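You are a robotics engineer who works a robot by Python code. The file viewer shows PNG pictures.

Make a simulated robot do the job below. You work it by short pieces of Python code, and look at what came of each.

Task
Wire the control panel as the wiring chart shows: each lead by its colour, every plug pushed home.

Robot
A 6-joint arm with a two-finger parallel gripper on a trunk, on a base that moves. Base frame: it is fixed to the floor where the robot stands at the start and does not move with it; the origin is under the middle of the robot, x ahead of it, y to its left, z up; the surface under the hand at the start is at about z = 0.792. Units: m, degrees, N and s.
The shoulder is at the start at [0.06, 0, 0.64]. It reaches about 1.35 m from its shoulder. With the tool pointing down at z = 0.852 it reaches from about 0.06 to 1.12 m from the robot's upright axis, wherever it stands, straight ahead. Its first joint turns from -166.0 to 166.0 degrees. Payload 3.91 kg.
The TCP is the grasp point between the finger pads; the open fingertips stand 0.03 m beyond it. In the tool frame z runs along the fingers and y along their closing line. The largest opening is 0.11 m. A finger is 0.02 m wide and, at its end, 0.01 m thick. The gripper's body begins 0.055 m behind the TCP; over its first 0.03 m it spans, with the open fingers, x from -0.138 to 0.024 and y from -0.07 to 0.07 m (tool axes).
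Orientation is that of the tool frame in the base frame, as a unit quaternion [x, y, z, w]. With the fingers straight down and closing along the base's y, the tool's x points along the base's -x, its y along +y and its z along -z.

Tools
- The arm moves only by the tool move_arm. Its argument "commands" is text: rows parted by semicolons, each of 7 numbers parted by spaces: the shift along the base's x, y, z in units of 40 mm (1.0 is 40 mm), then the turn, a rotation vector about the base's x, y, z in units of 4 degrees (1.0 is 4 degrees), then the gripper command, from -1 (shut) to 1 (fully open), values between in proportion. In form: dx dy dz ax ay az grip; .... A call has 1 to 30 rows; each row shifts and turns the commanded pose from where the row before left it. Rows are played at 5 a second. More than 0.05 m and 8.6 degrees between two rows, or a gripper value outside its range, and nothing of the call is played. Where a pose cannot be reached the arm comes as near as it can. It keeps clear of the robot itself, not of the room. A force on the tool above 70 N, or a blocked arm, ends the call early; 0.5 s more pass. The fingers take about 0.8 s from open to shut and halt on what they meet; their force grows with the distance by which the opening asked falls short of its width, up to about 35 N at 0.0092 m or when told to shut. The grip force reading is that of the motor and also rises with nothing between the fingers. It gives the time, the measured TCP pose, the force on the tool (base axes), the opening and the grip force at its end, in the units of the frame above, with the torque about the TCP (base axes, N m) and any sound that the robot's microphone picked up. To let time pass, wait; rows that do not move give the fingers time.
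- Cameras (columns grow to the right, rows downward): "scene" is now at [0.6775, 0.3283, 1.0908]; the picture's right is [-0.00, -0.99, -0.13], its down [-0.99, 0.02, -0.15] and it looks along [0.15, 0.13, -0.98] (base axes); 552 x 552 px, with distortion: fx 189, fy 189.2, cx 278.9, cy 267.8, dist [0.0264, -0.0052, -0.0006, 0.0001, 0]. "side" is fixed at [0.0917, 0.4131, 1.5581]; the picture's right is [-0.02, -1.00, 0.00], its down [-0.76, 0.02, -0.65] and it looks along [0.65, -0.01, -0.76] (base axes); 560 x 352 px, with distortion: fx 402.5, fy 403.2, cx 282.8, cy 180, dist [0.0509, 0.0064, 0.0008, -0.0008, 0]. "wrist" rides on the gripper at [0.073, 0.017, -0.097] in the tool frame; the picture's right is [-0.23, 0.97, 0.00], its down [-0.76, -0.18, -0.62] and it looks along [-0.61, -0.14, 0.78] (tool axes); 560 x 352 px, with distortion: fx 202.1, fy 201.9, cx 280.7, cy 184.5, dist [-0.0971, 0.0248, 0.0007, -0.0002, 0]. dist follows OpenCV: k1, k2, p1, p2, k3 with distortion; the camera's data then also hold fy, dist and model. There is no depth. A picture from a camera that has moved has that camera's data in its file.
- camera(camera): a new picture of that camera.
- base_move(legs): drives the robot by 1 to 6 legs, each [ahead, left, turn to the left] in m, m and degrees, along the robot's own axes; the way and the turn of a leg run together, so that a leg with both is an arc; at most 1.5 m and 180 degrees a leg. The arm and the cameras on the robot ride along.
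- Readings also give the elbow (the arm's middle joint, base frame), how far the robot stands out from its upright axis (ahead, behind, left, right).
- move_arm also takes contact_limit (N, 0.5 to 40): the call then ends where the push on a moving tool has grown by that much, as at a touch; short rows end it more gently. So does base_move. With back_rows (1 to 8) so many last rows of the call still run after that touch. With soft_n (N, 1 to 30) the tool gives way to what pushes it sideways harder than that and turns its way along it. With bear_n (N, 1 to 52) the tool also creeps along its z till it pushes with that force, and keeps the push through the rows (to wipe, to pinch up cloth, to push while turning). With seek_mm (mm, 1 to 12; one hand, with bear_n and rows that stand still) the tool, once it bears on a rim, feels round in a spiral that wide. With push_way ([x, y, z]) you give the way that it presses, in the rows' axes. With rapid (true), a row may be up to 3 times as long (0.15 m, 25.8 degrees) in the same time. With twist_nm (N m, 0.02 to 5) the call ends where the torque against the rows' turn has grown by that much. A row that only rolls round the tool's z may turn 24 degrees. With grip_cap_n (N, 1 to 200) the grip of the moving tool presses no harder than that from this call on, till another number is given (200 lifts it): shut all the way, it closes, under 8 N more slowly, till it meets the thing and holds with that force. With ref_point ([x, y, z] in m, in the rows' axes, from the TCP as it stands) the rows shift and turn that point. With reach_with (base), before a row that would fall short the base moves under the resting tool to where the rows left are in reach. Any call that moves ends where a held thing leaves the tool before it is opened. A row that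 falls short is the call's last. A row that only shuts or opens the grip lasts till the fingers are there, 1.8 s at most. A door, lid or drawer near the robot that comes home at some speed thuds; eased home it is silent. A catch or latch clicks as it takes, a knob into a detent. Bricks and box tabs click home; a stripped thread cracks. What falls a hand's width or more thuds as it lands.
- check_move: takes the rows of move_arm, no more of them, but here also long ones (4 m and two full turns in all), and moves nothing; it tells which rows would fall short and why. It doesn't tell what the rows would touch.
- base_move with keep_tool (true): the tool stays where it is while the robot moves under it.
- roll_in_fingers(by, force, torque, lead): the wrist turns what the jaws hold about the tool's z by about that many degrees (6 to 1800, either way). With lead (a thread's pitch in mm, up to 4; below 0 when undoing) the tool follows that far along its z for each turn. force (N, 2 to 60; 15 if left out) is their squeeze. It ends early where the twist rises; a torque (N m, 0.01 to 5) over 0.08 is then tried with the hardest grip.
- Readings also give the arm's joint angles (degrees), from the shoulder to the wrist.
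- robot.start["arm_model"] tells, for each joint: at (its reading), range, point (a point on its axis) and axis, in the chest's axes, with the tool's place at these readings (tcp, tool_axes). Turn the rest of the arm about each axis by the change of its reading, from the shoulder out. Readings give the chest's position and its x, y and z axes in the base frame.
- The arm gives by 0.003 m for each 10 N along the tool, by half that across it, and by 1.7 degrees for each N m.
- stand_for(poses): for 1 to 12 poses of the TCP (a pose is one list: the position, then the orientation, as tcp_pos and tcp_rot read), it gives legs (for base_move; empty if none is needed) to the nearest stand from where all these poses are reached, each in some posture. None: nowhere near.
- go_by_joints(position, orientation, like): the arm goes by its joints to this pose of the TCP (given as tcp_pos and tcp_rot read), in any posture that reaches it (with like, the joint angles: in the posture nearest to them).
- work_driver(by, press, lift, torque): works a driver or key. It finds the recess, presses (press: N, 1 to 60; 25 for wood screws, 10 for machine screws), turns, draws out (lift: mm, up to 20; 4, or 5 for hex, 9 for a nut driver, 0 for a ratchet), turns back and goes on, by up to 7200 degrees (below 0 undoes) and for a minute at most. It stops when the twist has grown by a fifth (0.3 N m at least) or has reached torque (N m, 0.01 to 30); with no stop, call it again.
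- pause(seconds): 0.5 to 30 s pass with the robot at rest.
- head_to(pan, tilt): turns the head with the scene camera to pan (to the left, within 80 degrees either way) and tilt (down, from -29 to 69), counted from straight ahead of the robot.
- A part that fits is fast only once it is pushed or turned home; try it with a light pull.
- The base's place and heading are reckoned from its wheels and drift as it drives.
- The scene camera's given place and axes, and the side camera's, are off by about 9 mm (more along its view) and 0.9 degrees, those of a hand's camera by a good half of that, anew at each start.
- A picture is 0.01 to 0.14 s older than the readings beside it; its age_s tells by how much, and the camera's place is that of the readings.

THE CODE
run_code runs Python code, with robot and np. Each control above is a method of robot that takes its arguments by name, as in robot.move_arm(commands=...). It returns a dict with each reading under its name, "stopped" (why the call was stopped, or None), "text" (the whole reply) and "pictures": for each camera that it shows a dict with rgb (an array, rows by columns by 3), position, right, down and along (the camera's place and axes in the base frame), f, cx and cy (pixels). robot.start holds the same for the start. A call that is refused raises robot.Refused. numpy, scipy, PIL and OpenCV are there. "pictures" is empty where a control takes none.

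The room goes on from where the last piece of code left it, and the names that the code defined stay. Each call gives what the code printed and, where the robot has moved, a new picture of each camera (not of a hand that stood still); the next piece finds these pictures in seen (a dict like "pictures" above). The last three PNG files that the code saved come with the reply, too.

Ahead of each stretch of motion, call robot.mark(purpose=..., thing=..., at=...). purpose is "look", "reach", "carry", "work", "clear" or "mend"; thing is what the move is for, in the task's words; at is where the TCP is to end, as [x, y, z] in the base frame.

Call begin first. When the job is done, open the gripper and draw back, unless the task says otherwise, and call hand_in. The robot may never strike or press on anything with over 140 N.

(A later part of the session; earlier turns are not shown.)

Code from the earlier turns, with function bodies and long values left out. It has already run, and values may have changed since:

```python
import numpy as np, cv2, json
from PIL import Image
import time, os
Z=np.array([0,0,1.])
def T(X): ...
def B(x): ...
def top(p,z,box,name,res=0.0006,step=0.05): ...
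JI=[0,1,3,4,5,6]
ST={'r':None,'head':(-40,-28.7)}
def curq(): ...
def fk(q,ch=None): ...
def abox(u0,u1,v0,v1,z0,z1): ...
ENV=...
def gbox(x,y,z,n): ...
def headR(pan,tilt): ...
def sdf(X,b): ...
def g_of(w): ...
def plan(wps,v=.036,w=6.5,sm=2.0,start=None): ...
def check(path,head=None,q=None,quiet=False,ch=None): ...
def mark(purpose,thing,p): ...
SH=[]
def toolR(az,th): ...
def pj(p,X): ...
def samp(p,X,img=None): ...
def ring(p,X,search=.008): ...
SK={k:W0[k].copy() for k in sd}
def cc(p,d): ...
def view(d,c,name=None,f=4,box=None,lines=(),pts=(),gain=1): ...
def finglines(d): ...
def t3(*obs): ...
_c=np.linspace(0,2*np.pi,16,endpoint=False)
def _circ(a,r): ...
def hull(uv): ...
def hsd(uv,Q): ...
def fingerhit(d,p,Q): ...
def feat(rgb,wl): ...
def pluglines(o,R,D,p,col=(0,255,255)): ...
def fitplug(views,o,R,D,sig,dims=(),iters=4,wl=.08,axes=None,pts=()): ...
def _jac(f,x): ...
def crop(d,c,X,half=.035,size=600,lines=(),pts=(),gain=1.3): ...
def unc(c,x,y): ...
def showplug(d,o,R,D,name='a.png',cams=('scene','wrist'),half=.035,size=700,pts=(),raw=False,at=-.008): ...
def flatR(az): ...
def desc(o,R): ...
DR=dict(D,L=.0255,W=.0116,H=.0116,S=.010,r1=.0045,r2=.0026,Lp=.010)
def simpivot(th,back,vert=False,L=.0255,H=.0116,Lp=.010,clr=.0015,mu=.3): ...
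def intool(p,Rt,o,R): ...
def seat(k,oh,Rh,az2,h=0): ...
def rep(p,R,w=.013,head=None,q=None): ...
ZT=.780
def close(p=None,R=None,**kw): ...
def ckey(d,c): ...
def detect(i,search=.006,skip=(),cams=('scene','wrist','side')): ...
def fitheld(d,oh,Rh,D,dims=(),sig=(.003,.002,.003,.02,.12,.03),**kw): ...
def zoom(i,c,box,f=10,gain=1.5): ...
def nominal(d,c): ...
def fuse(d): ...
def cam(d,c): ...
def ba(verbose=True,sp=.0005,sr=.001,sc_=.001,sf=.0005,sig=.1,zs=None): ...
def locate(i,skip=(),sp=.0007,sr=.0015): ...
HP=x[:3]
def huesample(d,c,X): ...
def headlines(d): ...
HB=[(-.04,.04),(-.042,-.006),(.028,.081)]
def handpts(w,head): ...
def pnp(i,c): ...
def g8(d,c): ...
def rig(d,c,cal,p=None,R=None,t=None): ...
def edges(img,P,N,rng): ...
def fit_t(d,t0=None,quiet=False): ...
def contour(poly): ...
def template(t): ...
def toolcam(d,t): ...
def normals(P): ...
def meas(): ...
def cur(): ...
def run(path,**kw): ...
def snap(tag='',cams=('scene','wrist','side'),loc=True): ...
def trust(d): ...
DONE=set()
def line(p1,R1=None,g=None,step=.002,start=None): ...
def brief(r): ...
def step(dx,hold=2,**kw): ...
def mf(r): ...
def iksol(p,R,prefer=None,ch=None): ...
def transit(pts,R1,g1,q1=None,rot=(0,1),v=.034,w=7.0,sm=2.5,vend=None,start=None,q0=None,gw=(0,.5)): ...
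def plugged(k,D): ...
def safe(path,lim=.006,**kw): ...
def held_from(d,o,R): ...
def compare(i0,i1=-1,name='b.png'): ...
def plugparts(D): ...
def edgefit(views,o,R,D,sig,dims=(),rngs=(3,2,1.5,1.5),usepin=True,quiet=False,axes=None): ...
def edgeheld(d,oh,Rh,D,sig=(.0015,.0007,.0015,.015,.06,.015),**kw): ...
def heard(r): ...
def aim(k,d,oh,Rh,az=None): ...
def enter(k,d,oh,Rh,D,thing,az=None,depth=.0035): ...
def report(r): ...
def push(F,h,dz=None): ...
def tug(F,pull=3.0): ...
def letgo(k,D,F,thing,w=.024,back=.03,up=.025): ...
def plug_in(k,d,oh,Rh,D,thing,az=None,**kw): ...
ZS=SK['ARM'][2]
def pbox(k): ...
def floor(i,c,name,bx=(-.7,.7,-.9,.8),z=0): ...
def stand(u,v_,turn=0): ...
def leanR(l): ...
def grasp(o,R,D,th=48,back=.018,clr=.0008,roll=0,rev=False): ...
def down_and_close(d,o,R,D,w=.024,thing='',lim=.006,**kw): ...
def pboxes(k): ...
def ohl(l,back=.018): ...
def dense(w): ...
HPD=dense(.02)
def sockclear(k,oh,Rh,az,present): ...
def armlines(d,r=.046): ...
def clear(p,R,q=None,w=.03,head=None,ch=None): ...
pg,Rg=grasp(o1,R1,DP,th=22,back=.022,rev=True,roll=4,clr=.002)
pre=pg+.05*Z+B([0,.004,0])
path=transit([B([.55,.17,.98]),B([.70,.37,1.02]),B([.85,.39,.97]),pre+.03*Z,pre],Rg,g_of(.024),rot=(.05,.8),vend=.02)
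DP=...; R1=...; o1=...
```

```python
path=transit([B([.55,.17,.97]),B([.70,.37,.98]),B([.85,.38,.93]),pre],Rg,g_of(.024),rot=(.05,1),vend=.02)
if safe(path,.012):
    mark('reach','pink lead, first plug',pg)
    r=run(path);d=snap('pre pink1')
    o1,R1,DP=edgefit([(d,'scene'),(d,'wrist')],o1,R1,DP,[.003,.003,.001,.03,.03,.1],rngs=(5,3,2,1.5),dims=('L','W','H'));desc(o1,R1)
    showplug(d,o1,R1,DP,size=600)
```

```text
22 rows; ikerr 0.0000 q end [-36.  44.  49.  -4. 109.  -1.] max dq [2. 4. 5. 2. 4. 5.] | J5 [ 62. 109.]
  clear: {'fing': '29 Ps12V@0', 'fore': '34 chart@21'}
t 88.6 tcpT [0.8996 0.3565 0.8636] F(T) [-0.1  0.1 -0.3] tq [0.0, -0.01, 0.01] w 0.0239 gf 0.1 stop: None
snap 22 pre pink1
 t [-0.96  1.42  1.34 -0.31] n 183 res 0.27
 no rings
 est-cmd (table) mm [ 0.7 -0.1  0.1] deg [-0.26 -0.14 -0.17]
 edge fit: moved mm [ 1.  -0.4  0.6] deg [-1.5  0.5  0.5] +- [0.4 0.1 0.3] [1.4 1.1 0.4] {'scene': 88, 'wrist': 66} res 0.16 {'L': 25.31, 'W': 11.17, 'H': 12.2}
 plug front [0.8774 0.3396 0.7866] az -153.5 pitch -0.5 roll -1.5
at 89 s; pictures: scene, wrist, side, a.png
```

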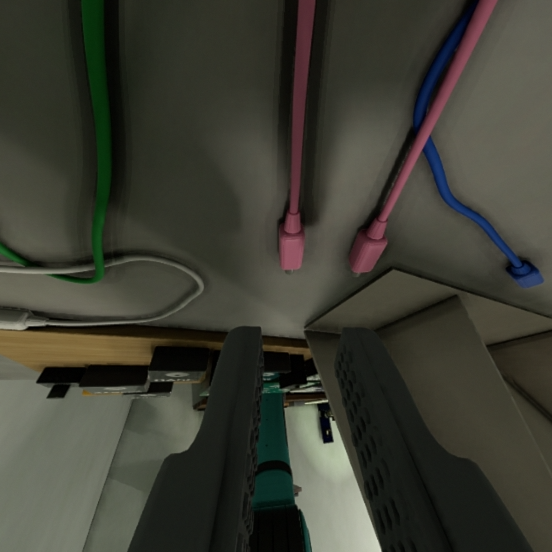

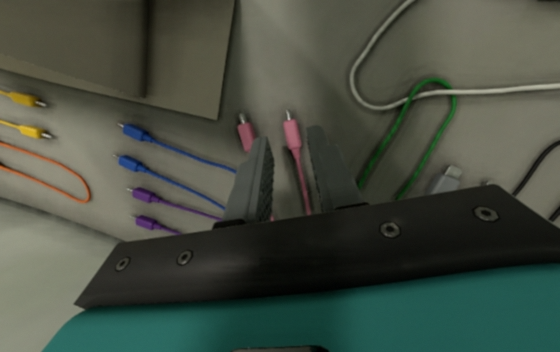

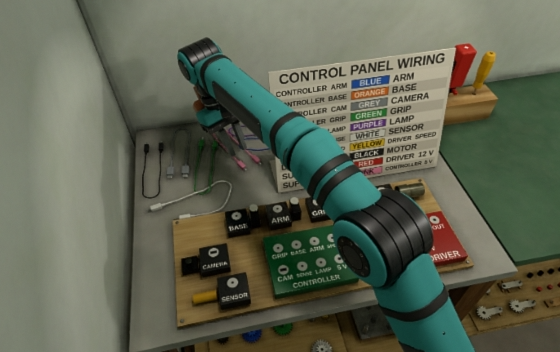

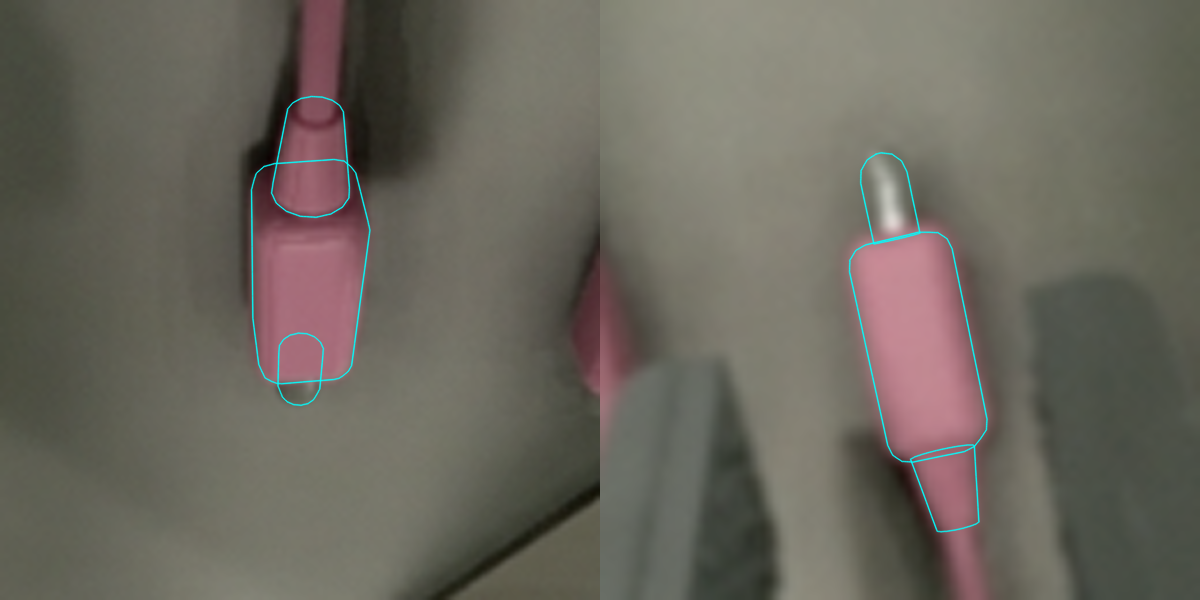

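```python
def holdR(az2,psi,Rh):
    """tool turn for a plug that hangs psi deg from upright, its tip toward the hand's side az2"""
    a=B([np.cos(np.radians(az2)),np.sin(np.radians(az2)),0]);t=np.radians(psi);x=-np.cos(t)*Z+np.sin(t)*a;c=np.cos(t)*a+np.sin(t)*Z
    return np.c_[x,np.cross(c,x),c]@Rh.T
DP=dict(DR);o1[2]=ZT+.0061;R1=flatR(-153.6)
res_=down_and_close(d,o1,R1,DP,thing='pink lead, first plug',th=22,back=.022,rev=True,roll=4,clr=.002)
d=snap('closed pink1');i0=len(SH)-1;oh,Rh=held_from(d,o1,R1);oh,Rh=edgeheld(d,oh,Rh,DP)
showplug(d,d['p']+d['R']@oh,d['R']@Rh,DP,size=500,half=.028,at=-.012)
p,R=cur();RhN=leanR(158)
path=plan([(p+.04*Z,R,-1,.014),(B([.86,.40,1.0]),holdR(-152,65,RhN),-1,.028),(B([.76,.40,1.20]),holdR(-148,35,RhN),-1,.028),(B([.555,.235,1.21]),holdR(-125,28,RhN),-1,.024)],sm=4)
if 0.008<ST['r']['grip_width']<0.013 and safe(path,.012):
    mark('carry','pink lead, first plug to SUPPLY 5 V',seat('s5V',oh,RhN,155)[0])
    r=run(path);time.sleep(2.5);d=snap('over ctrl pink');compare(i0);view(d,'side','c.png',2.5)
```

```text
5 rows; ikerr 0.0000 q end [-36.  43.  55.  -5. 103.  -1.] max dq [0. 0. 2. 0. 2. 0.] | J5 [103. 108.]
  clear: {'fing': '1 table@4', 'head': '38 table@4', 'fore': '27 chart@4'}
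t 90.6 tcpT [0.8974 0.3536 0.8133] F(T) [-0.4 -0.2  0.1] tq [0.02, 0.01, 0.0] w 0.011 gf 34.6 stop: None
    mean force: [0.19, -0.25, 0.03]
snap 23 closed pink1
 t [-1.16  1.74  1.33  0.24] n 198 res 0.44
 no rings
 est-cmd (table) mm [-0.7  1.  -0.1] deg [0.11 0.18 0.06]
 held [11.5  0.  34.7] lean 157.9
 edge fit: moved mm [-1.3 -0.4  0.4] deg [-1.1  1.  -0.1] +- [0.3 0.2 0.1] [0.7 0.4 0.5] {'scene': 44, 'wrist': 35} res 0.24 {}
 in hand [10.5  0.4 33.9] lean 156.9 side 0.1 roll -1.1 tip [19.4  0.4 37.7]
32 rows; ikerr 0.0000 q end [-30. -13.  93.  25.  68. -40.] max dq [1. 3. 3. 2. 3. 4.] | J5 [ 65. 105.]
  clear: {'fing': '3 table@0', 'head': '40 table@0', 'fore': '27 chart@0'}
t 99.3 tcpT [0.5556 0.2336 1.2105] F(T) [ 0.2 -1.7  0.1] tq [0.0, 0.01, 0.02] w 0.0109 gf 35.2 stop: None
snap 24 over ctrl pink
 t [-1.32  1.3   2.33  0.27] n 198 res 0.42
 rings 8 + 2 bad 0 shift [ 0.  -0.3 -0.2 -0.1 -0.  -0.3] res 0.8
 est-cmd (table) mm [ 0.  -1.6 -0. ] deg [-0.08  0.2  -0.02]
at 101 s; pictures: scene, wrist, side, a.png, b.png, c.png
```

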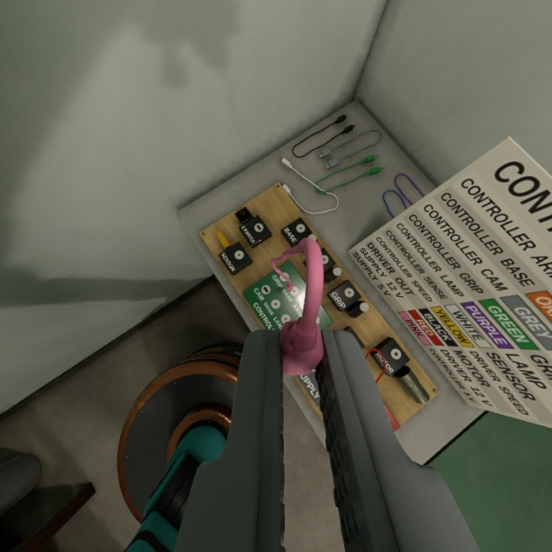

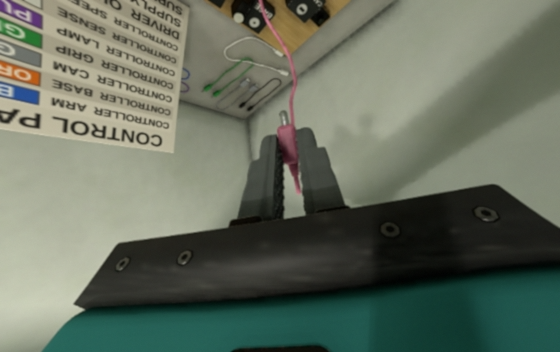

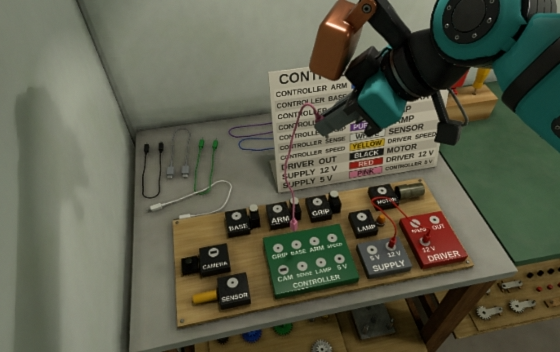

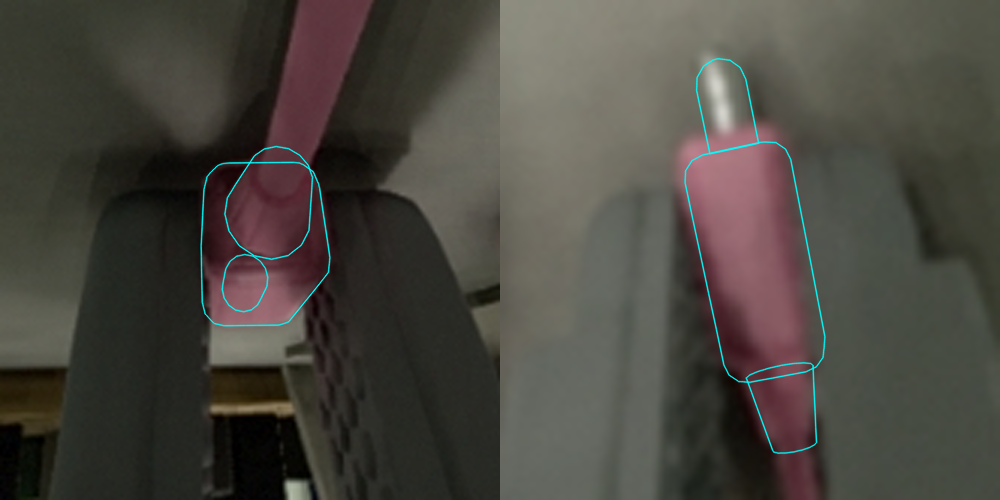

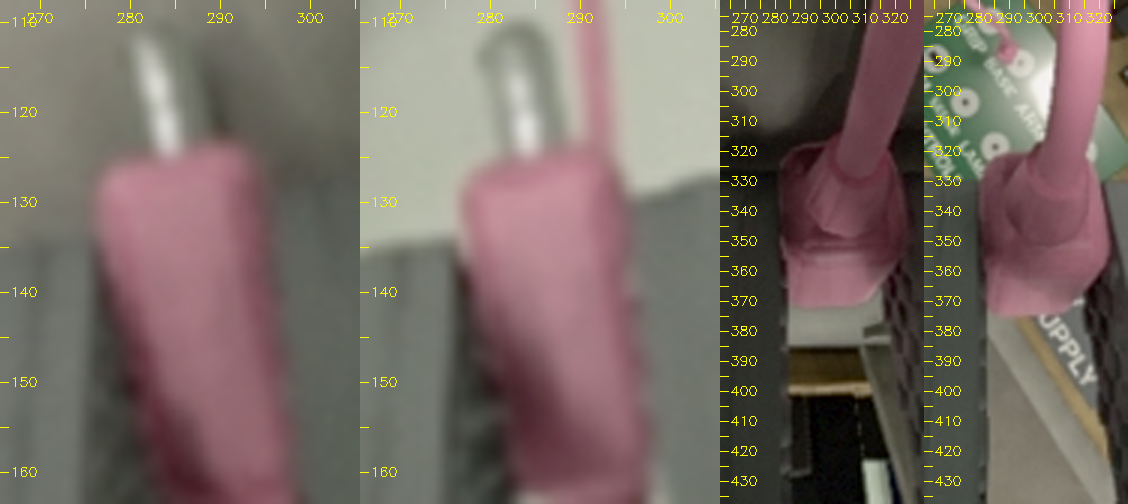

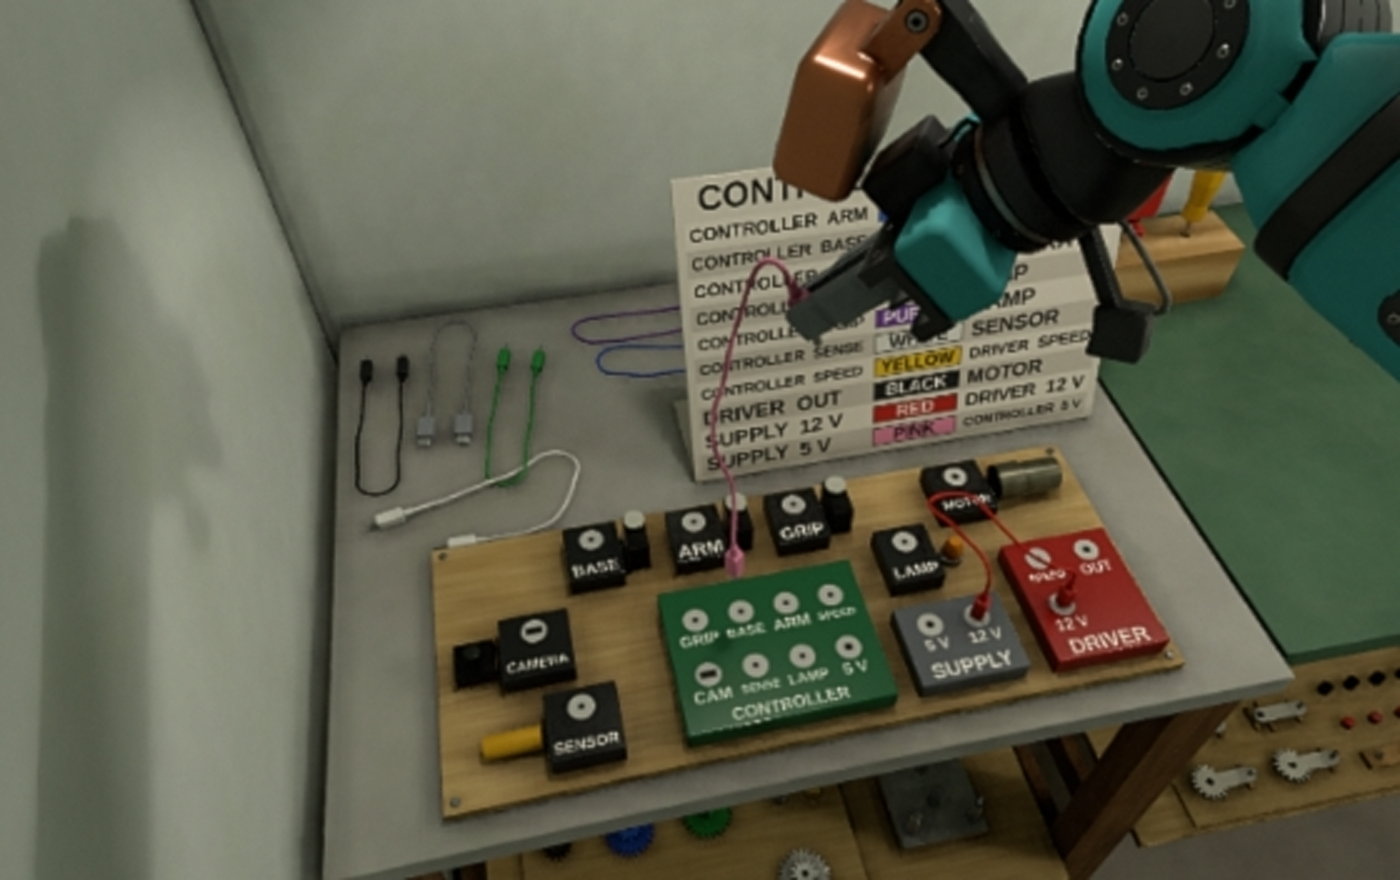

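```python
d=snap('over ctrl pink b')
def blob(d,c,uv,col,rad=12):
    img=d[c]['rgb'].astype(float);x,y=np.round(uv).astype(int);sub=img[y-rad:y+rad+1,x-rad:x+rad+1];F=feat(sub,0)[...,:2];m=(np.linalg.norm(F-col,axis=-1)<.07).astype('u1');dt=cv2.distanceTransform(m,cv2.DIST_L2,3);w=(dt>.7*dt.max())*dt
    yy,xx=np.mgrid[-rad:rad+1,-rad:rad+1];return np.array([x+(w*xx).sum()/w.sum(),y+(w*yy).sum()/w.sum()])
col=feat(d['wrist']['rgb'][138:142,284:288].reshape(-1,3),0).mean(0)[:2];print(col)
a,b_=blob(d,'scene',(286,285),col,9),blob(d,'side',(294,224),col);print(a,b_);H_,e=t3((cam(d,'scene'),a),(cam(d,'side'),b_));print('hang',H_,e,'tcp',T(d['p']))
oh,Rh=edgeheld(d,np.array([.0115,0,.0347]),leanR(158),DP)
showplug(d,d['p']+d['R']@oh,d['R']@Rh,DP,size=500,half=.028,at=-.012)
for az2 in (150,160,170):
    ps,Rs=seat('s5V',oh,Rh,az2)
    for q in iksol(ps,Rs):print(az2,end='');rep(ps,Rs,.024,q=q)
    print(sockclear('s5V',oh,Rh,az2,DONE))
```

```text
snap 25 over ctrl pink b
 t [-1.32  1.3   2.33  0.27] n 198 res 0.40
 rings 8 + 2 bad 0 shift [ 0.  -0.3 -0.2 -0.1 -0.  -0.4] res 0.7
 est-cmd (table) mm [ 0.  -1.6  0. ] deg [-0.08  0.2  -0.02]
[0.1389 0.0571]
[289.0378 285.5246] [294.1976 221.3158]
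hang [0.5974 0.2756 0.9188] [array([0.2, 0.9]), array([-0.8, -0.1])] tcp [0.555  0.2334 1.21  ]
 edge fit: moved mm [ 0.5 -0.2  0.3] deg [-0.2 -0.2 -0.2] +- [0.2 0.1 0.1] [0.8 0.3 0.4] {'scene': 41, 'wrist': 38} res 0.19 {}
 in hand [12.1  0.2 34.6] lean 158.2 side 0.2 roll -0.2 tip [21.1  0.2 38.2]
150 q [-47. -10. 140.  93. -58. -55.] err 0.0000 {'fing': '3 supply', 'body': '22 ctrl', 'wcam': '23 table'}
150 q [-47. -10. 140. -87.  58. 125.] err 0.0000 {'fing': '3 supply', 'body': '22 ctrl', 'wcam': '23 table'}
(np.float64(0.014775078645435896), 'fing', 's12V')
160 q [-45. -13. 143.  85. -49. -56.] err 0.0000 {'fing': '3 supply', 'body': '23 ctrl', 'wcam': '36 table'}
160 q [-45. -13. 143. -95.  49. 124.] err 0.0000 {'fing': '3 supply', 'body': '23 ctrl', 'wcam': '36 table'}
(np.float64(0.013828452203247164), 'fing', 's12V')
170 q [-40. -16. 145.  74. -38. -54.] err 0.0000 {'fing': '3 supply', 'body': '30 ctrl', 'wcam': '45 table'}
170 q [ -40.  -16.  145. -106.   37.  126.] err 0.0000 {'fing': '3 supply', 'body': '30 ctrl', 'wcam': '45 table'}
(np.float64(0.013528829872670806), 'fing', 's12V')
at 101 s; pictures: a.png
```

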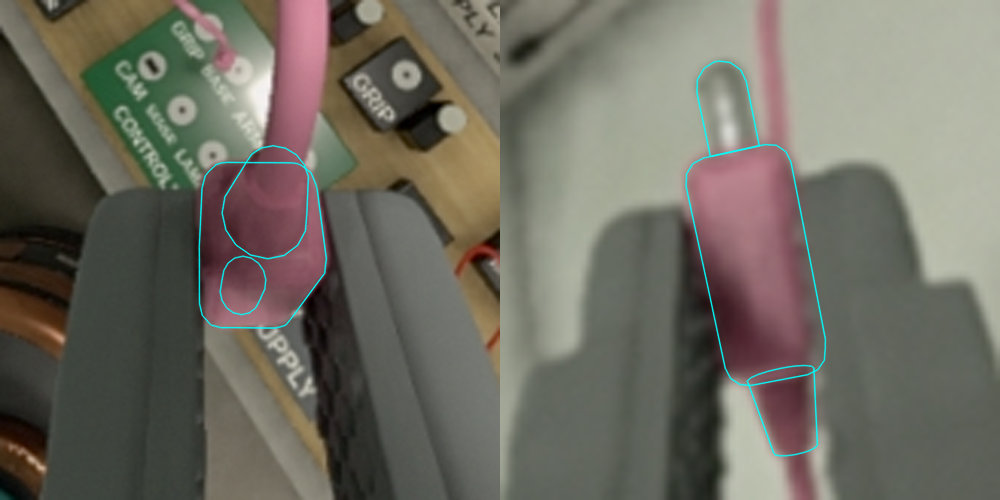

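```python
def join(*paths): return [x for p_ in paths for x in p_]
oh,Rh=np.array([.0121,.0001,.0346]),leanR(158.2)
ps,Rs=seat('s5V',oh,Rh,155);pre=ps+.024*Z;p,R=cur();q1=[q for q in iksol(pre,Rs) if q[4]>0][0]
W=p+B([-.012,.028,-.088])
path=transit([W,B([.535,.17,1.02]),B([.53,.125,.92]),pre],Rs,-1,q1=q1,rot=(.3,.95),v=[.014,.02,.02,.012],w=6,sm=3)
if safe(path,.01):
    r=run(path);d=snap('pre s5V')
    oh,Rh=edgeheld(d,oh,Rh,DP);o_,R_=d['p']+d['R']@oh,d['R']@Rh;desc(o_,R_);print('tip - socket',T(o_+R_[:,0]*.01-SK['s5V']))
    showplug(d,o_,R_,DP,size=600,half=.04,pts=[(SK['s5V'],(255,255,0))],at=0);view(d,'scene','b.png',2);
```

```text
33 rows; ikerr 0.0000 q end [-46. -13. 140. -89.  53. 120.] max dq [1. 0. 3. 7. 2. 9.] | J5 [53. 68.]
  clear: {'fing': '17 Ps12V@32', 'body': '46 ctrl@32', 'wcam': '45 table@32'}
t 108.5 tcpT [0.5376 0.122  0.8637] F(T) [-0.3  0.2  0.2] tq [-0.02, -0.01, 0.0] w 0.0109 gf 34.5 stop: None
snap 26 pre s5V
 t [0.08 1.34 0.61 0.02] n 195 res 0.33
 rings 5 + 1 bad 0 shift [ 0.2  0.  -0.1  0.4  1.8 -0.2] res 0.3
 est-cmd (table) mm [-0.4 -0.4  0.6] deg [-0.03  0.41 -0.06]
 edge fit: moved mm [-0.1 -0.1 -0. ] deg [-0.8 -0.5  0.1] +- [0.2 0.1 0.1] [0.8 0.4 0.4] {'scene': 36, 'wrist': 38} res 0.20 {}
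 in hand [12.   0.2 34.6] lean 158.7 side -0.1 roll -0.8 tip [21.   0.1 38.1]
 plug front [0.5631 0.1104 0.8383] az 171.6 pitch -89.1 roll 0.3
tip - socket [-0.0007 -0.0003  0.0146]
at 108 s; pictures: scene, wrist, side, a.png, b.png
```

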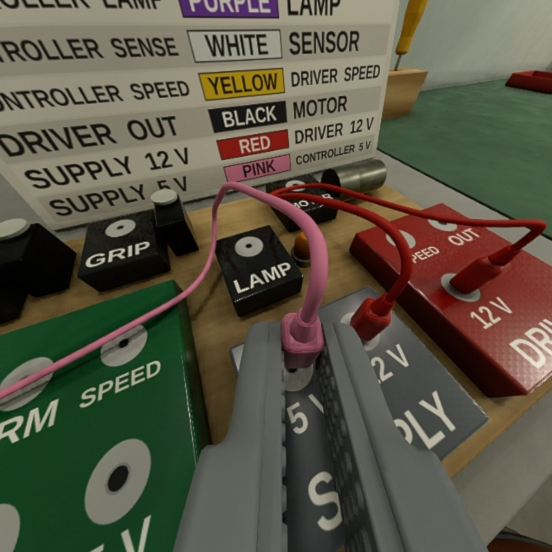

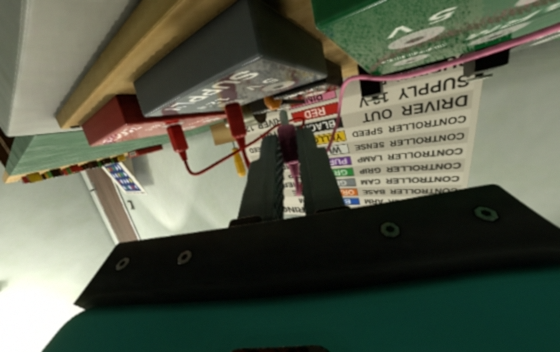

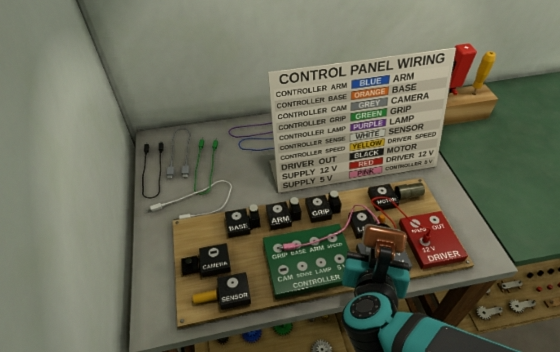

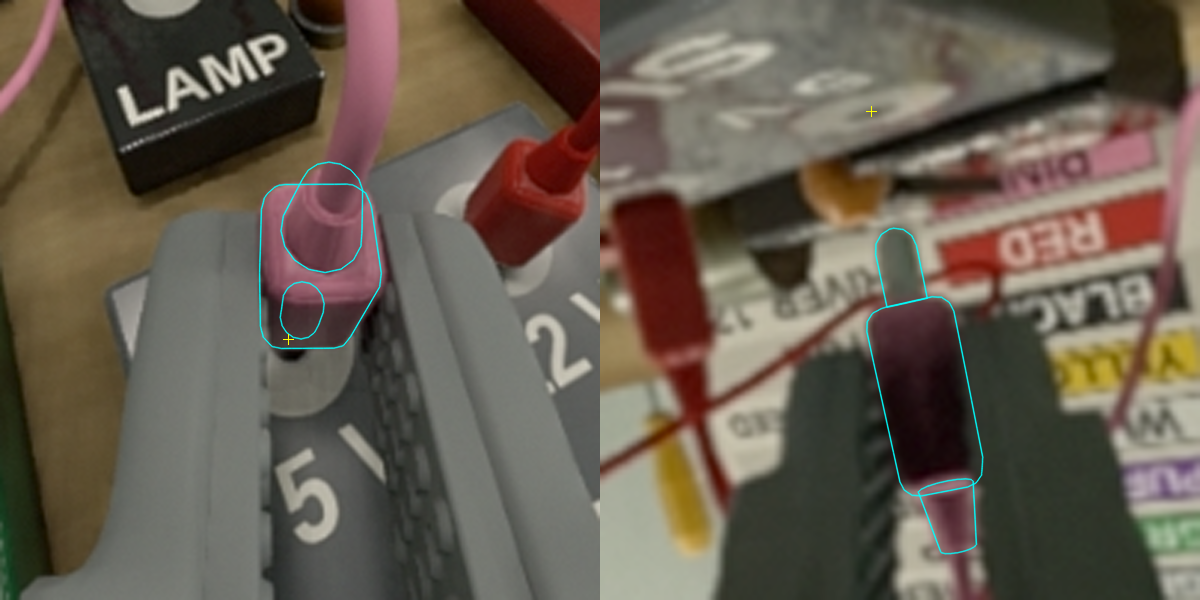

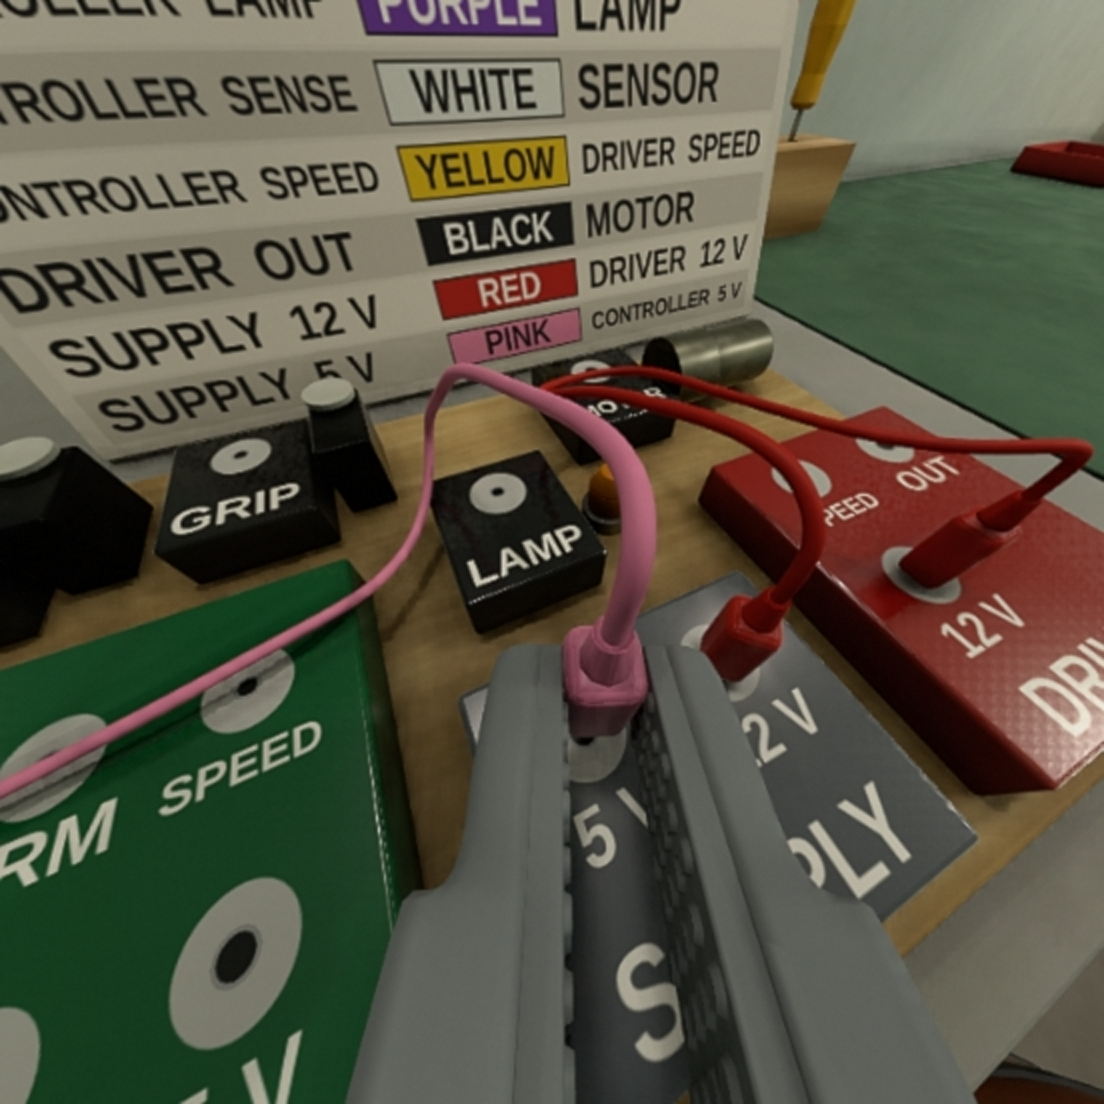

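```python
r=plug_in('s5V', d, np.array([.012,.0001,.0346]), leanR(158.5), DP, 'pink plug in SUPPLY 5 V')
print(DONE)
d=snap('pink1 in')
```

```text
shift [  0.2   0.5 -24.9]
t 110.3 tcpT [0.5377 0.1242 0.8449] F(T) [-1.5  2.4  5.6] tq [0.04, -0.11, 0.05] w 0.0109 gf 35.2 stop: None
    mean force: [-1.63, 2.16, 4.78]
   F [-1.2  2.4  4.8] front h 7.6 []
t 112.0 tcpT [0.5368 0.1229 0.8372] F(T) [ 1.3  0.7 15.9] tq [-0.06, -0.41, 0.07] w 0.0109 gf 35.2 stop: None
    mean force: [1.58, 1.22, 16.05]
    heard: snap
   F [ 1.8  0.9 16. ] front h 0.3 ['heard: snap']
t 113.3 tcpT [0.537  0.1219 0.839 ] F(T) [-0.3 -1.6 -7.9] tq [-0.04, 0.18, -0.07] w 0.0109 gf 34.7 stop: None
    mean force: [0.47, -2.36, -5.52]
   pull [-0.  -2.4 -5.5] rose 1.8 []
t 114.0 tcpT [0.5392 0.1236 0.8382] F(T) [ 0.  -0.4  0.4] tq [0.03, -0.03, 0.0] w 0.0239 gf 0.0 stop: None
t 115.4 tcpT [0.5129 0.1339 0.8737] F(T) [-0.6  0.1  0.2] tq [0.03, 0.0, -0.04] w 0.0239 gf 0.0 stop: None
snap 27 left s5V
 t [ 0.05  1.3   0.53 -0.25] n 173 res 0.29
 rings 7 + 1 bad 0 shift [ 0.7  0.  -0.1  0.1  0.9  0.1] res 0.4
 est-cmd (table) mm [ 0.4 -0.6 -1.4] deg [ 0.12 -0.44 -0.02]
{'s12V', 'd12V', 's5V'}
snap 28 pink1 in
 t [ 0.05  1.3   0.52 -0.25] n 173 res 0.32
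 rings 7 + 1 bad 0 shift [ 0.7  0.  -0.   0.1  0.9  0. ] res 0.4
 est-cmd (table) mm [ 0.4 -0.6 -1.3] deg [ 0.12 -0.44 -0.03]
at 115 s; pictures: scene, wrist, side, a.png
```

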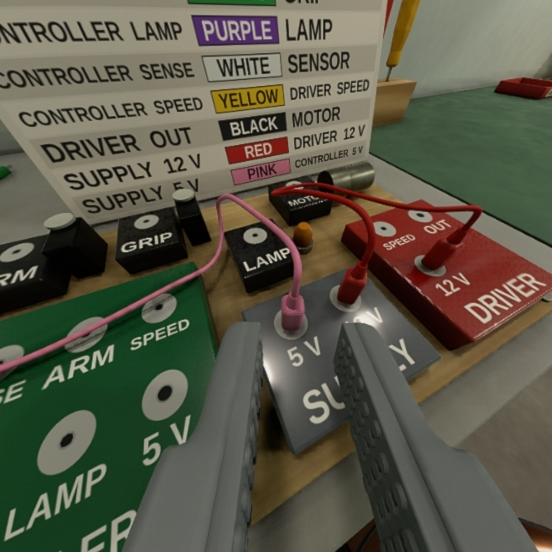

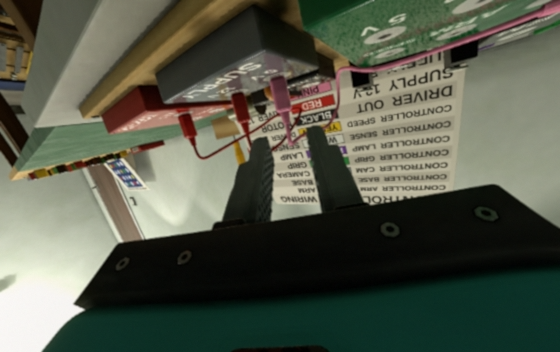

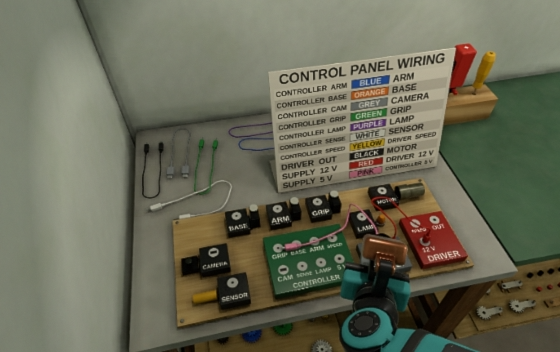

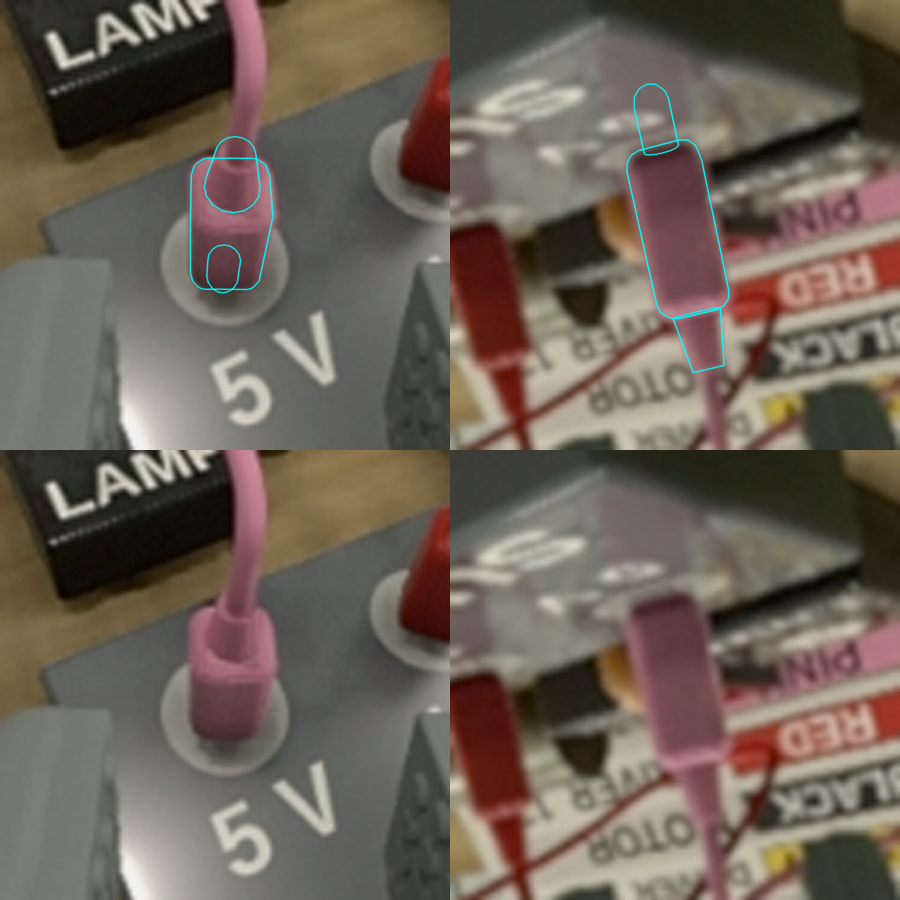

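```python
top(cam(d,'side'),ZS+.006,(.50,.70,.14,.36),'a.png',res=.0003,step=.02)
view(d,'side','b.png',f=8,box=(255,195,385,300))
print(ENV.keys()); print(T(cur()[0]),np.round(curq()))
import dis
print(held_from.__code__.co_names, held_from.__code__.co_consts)
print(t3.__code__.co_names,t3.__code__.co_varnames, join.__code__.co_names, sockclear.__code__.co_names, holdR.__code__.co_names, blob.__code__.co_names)
```

```text
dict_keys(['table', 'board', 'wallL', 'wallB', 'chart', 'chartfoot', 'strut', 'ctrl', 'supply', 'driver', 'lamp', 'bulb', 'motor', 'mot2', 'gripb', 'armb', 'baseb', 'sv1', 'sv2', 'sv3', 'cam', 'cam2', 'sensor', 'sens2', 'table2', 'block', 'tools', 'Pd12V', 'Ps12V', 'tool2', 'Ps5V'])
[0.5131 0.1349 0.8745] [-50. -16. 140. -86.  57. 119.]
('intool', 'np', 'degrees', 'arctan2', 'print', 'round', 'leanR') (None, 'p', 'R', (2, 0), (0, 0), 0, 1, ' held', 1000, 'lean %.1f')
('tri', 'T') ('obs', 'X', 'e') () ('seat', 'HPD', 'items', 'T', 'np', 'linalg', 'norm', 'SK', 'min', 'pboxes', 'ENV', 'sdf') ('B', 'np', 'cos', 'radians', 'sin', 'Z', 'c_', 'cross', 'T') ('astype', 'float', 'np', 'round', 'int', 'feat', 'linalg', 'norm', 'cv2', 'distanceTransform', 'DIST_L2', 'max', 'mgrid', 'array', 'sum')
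at 115 s; pictures: a.png, b.png
```

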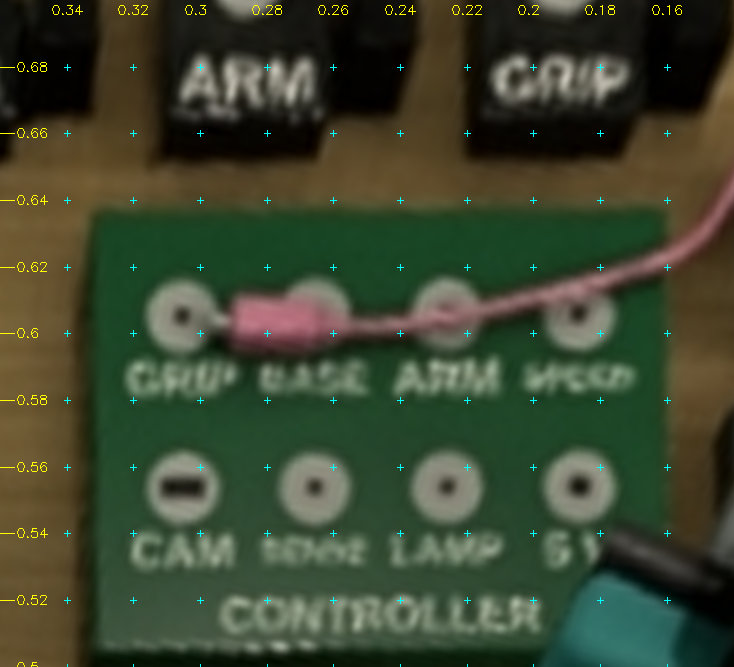

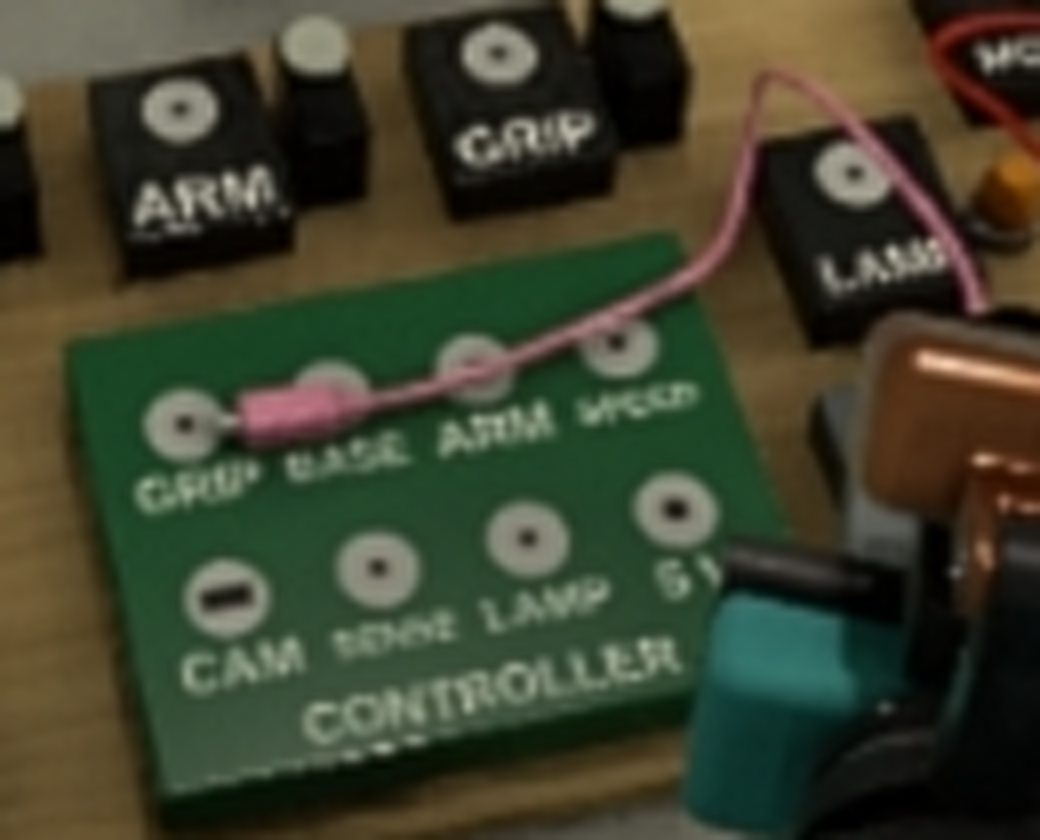

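```python
o=B([.6035,.290,ZS+.0057]);R=flatR(88)
o,R,_=edgefit([(d,'side')],o,R,DP,[.002,.002,.0002,.005,.01,.05]);desc(o,R)
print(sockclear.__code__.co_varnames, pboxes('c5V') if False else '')
for rev,ths in ((False,(35,40,44,48)),(True,(20,25,30,35))):
    for th in ths:
        pg,Rg=grasp(o,R,DP,th=th,back=.022 if rev else .018,rev=rev);so=iksol(pg,Rg)
        print('rev',rev,'th',th,len(so));
        if not so:continue
        q=rep(pg,Rg,.024,q=so[0]);oh_,Rh_=intool(pg,Rg,o,R)
        for az in (110,130,155,180):
            ps,Rs=seat('c5V',oh_,Rh_,az);s2=iksol(ps,Rs,q)
            print('     az',az,end='')
            if s2:rep(ps,Rs,.012,q=s2[0])
            else:print(' no ik')
```

```text
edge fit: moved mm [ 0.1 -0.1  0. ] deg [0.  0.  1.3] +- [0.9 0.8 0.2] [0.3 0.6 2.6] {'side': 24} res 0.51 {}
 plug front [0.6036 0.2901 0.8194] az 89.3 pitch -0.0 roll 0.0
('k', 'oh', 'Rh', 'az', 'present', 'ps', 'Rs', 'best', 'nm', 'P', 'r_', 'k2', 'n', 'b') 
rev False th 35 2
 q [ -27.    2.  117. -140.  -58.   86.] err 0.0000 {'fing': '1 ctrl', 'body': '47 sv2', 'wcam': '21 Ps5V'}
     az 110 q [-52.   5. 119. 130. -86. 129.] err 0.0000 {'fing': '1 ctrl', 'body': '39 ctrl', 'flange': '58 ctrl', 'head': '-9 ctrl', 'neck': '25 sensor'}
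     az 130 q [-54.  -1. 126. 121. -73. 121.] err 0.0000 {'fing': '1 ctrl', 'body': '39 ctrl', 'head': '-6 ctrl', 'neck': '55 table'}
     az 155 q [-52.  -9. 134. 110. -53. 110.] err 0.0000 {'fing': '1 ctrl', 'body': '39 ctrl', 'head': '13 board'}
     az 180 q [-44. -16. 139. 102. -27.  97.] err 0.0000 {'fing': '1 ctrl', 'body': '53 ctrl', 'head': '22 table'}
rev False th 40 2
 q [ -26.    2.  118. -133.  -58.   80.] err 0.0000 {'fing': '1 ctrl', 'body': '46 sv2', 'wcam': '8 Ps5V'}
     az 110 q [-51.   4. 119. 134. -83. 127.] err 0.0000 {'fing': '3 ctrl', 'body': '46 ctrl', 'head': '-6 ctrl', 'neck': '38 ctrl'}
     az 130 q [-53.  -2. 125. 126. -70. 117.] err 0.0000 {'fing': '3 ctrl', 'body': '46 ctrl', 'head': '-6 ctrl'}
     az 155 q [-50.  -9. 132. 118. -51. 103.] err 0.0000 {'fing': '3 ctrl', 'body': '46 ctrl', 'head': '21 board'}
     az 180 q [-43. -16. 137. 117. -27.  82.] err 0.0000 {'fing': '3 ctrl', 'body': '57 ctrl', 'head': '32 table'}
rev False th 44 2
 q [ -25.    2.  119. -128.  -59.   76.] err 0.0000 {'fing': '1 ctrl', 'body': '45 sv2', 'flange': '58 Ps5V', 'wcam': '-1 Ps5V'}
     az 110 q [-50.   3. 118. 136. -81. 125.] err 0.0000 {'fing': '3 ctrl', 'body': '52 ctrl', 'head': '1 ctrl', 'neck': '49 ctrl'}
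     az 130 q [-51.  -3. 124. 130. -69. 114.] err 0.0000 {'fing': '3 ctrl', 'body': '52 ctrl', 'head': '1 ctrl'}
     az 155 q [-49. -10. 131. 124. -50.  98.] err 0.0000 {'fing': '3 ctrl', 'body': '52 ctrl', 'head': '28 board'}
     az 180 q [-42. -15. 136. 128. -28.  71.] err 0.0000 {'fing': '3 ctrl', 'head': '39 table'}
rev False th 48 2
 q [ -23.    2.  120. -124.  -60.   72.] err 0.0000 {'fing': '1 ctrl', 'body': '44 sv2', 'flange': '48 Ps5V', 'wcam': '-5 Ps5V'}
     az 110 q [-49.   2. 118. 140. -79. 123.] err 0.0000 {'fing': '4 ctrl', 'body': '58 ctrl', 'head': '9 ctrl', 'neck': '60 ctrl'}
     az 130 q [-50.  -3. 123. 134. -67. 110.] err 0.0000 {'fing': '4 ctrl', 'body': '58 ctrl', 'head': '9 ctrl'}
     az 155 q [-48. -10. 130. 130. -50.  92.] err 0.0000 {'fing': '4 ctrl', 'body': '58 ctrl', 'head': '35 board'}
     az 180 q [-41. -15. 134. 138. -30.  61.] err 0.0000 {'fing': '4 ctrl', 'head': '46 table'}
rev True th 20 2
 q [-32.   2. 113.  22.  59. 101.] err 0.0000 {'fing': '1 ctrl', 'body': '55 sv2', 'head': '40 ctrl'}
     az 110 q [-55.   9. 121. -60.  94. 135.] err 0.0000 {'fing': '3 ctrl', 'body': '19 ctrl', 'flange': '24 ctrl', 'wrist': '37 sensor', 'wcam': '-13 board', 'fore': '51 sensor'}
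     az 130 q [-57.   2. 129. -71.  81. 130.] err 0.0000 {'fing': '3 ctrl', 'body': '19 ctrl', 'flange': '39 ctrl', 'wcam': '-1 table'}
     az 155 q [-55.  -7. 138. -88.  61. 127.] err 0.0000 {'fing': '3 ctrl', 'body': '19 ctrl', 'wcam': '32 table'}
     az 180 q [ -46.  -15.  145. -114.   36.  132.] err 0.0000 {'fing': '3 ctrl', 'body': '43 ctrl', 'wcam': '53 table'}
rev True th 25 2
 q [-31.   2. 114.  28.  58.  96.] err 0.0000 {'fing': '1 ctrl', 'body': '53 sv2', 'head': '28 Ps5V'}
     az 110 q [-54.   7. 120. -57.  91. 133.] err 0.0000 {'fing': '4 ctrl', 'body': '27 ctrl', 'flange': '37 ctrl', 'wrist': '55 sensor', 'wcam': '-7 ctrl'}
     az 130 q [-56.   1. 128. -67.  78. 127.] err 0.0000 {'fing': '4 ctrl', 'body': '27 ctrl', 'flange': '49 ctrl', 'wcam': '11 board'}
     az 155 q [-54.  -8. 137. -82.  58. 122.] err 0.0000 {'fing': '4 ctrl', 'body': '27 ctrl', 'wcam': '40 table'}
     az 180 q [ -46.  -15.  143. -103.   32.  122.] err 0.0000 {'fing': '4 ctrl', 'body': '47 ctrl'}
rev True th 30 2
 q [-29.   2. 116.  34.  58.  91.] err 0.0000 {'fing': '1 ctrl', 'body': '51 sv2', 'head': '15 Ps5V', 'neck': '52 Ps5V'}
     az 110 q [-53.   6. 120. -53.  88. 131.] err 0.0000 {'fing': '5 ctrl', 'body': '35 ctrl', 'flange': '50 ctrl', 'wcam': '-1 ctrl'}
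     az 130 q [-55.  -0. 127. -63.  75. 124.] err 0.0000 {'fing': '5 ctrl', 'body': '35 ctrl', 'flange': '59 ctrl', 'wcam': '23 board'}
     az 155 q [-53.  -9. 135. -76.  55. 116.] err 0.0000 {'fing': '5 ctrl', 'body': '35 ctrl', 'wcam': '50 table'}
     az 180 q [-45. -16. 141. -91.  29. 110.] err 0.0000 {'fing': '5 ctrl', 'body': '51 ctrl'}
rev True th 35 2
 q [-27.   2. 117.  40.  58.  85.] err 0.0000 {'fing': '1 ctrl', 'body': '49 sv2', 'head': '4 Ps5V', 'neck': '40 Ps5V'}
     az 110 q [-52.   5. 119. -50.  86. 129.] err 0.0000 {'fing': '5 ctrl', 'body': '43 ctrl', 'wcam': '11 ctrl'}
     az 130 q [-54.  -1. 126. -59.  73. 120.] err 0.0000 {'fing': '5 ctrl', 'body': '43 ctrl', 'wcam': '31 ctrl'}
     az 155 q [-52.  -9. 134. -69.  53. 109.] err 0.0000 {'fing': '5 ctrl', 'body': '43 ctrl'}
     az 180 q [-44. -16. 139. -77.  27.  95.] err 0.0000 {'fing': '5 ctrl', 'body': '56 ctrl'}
at 115 s; pictures: none, as the robot has not moved
```

```python
GK=dict(th=23,back=.022,rev=True)
pg,Rg=grasp(o,R,DP,**GK);ph=pg-.045*Rg[:,2]
path=transit([B([.52,.18,.915]),B([.585,.245,.915]),ph],Rg,g_of(.024),rot=(0.05,.95))
if safe(path):
    mark('reach','second pink plug',pg);r=run(path+[path[-1]]);d=snap('above pink2')
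    o,R,_=edgefit([(d,'scene'),(d,'wrist')],o,R,DP,[.002,.002,.0004,.03,.03,.06],rngs=(5,3,2,1.5));desc(o,R);showplug(d,o,R,DP,size=500,raw=True)
```

```text
21 rows; ikerr 0.0000 q end [-30.   0. 111.  24.  63.  99.] max dq [2. 1. 3. 7. 2. 2.] | J5 [57. 70.]
  clear: {'fing': '24 Ps5V@0'}
t 119.8 tcpT [0.6033 0.2482 0.887 ] F(T) [ 0.2 -0.   0.4] tq [0.01, 0.0, 0.0] w 0.0239 gf 0.1 stop: None
snap 29 above pink2
 t [ 0.8  -0.25  2.16 -0.28] n 178 res 0.25
 rings 5 + 4 bad 0 shift [-0.2  0.1 -0.3 -0.1  0.7  0.1] res 0.6
 est-cmd (table) mm [-0.1  0.7 -0.8] deg [-0.51  0.22  0.03]
 edge fit: moved mm [1.3 0.7 0.4] deg [-1.4 -0.8 -1.2] +- [0.3 0.1 0.2] [1.2 0.9 0.4] {'scene': 74, 'wrist': 73} res 0.15 {}
 plug front [0.6029 0.2914 0.8198] az 88.1 pitch 0.8 roll -1.4
at 120 s; pictures: scene, wrist, side, a.png
```

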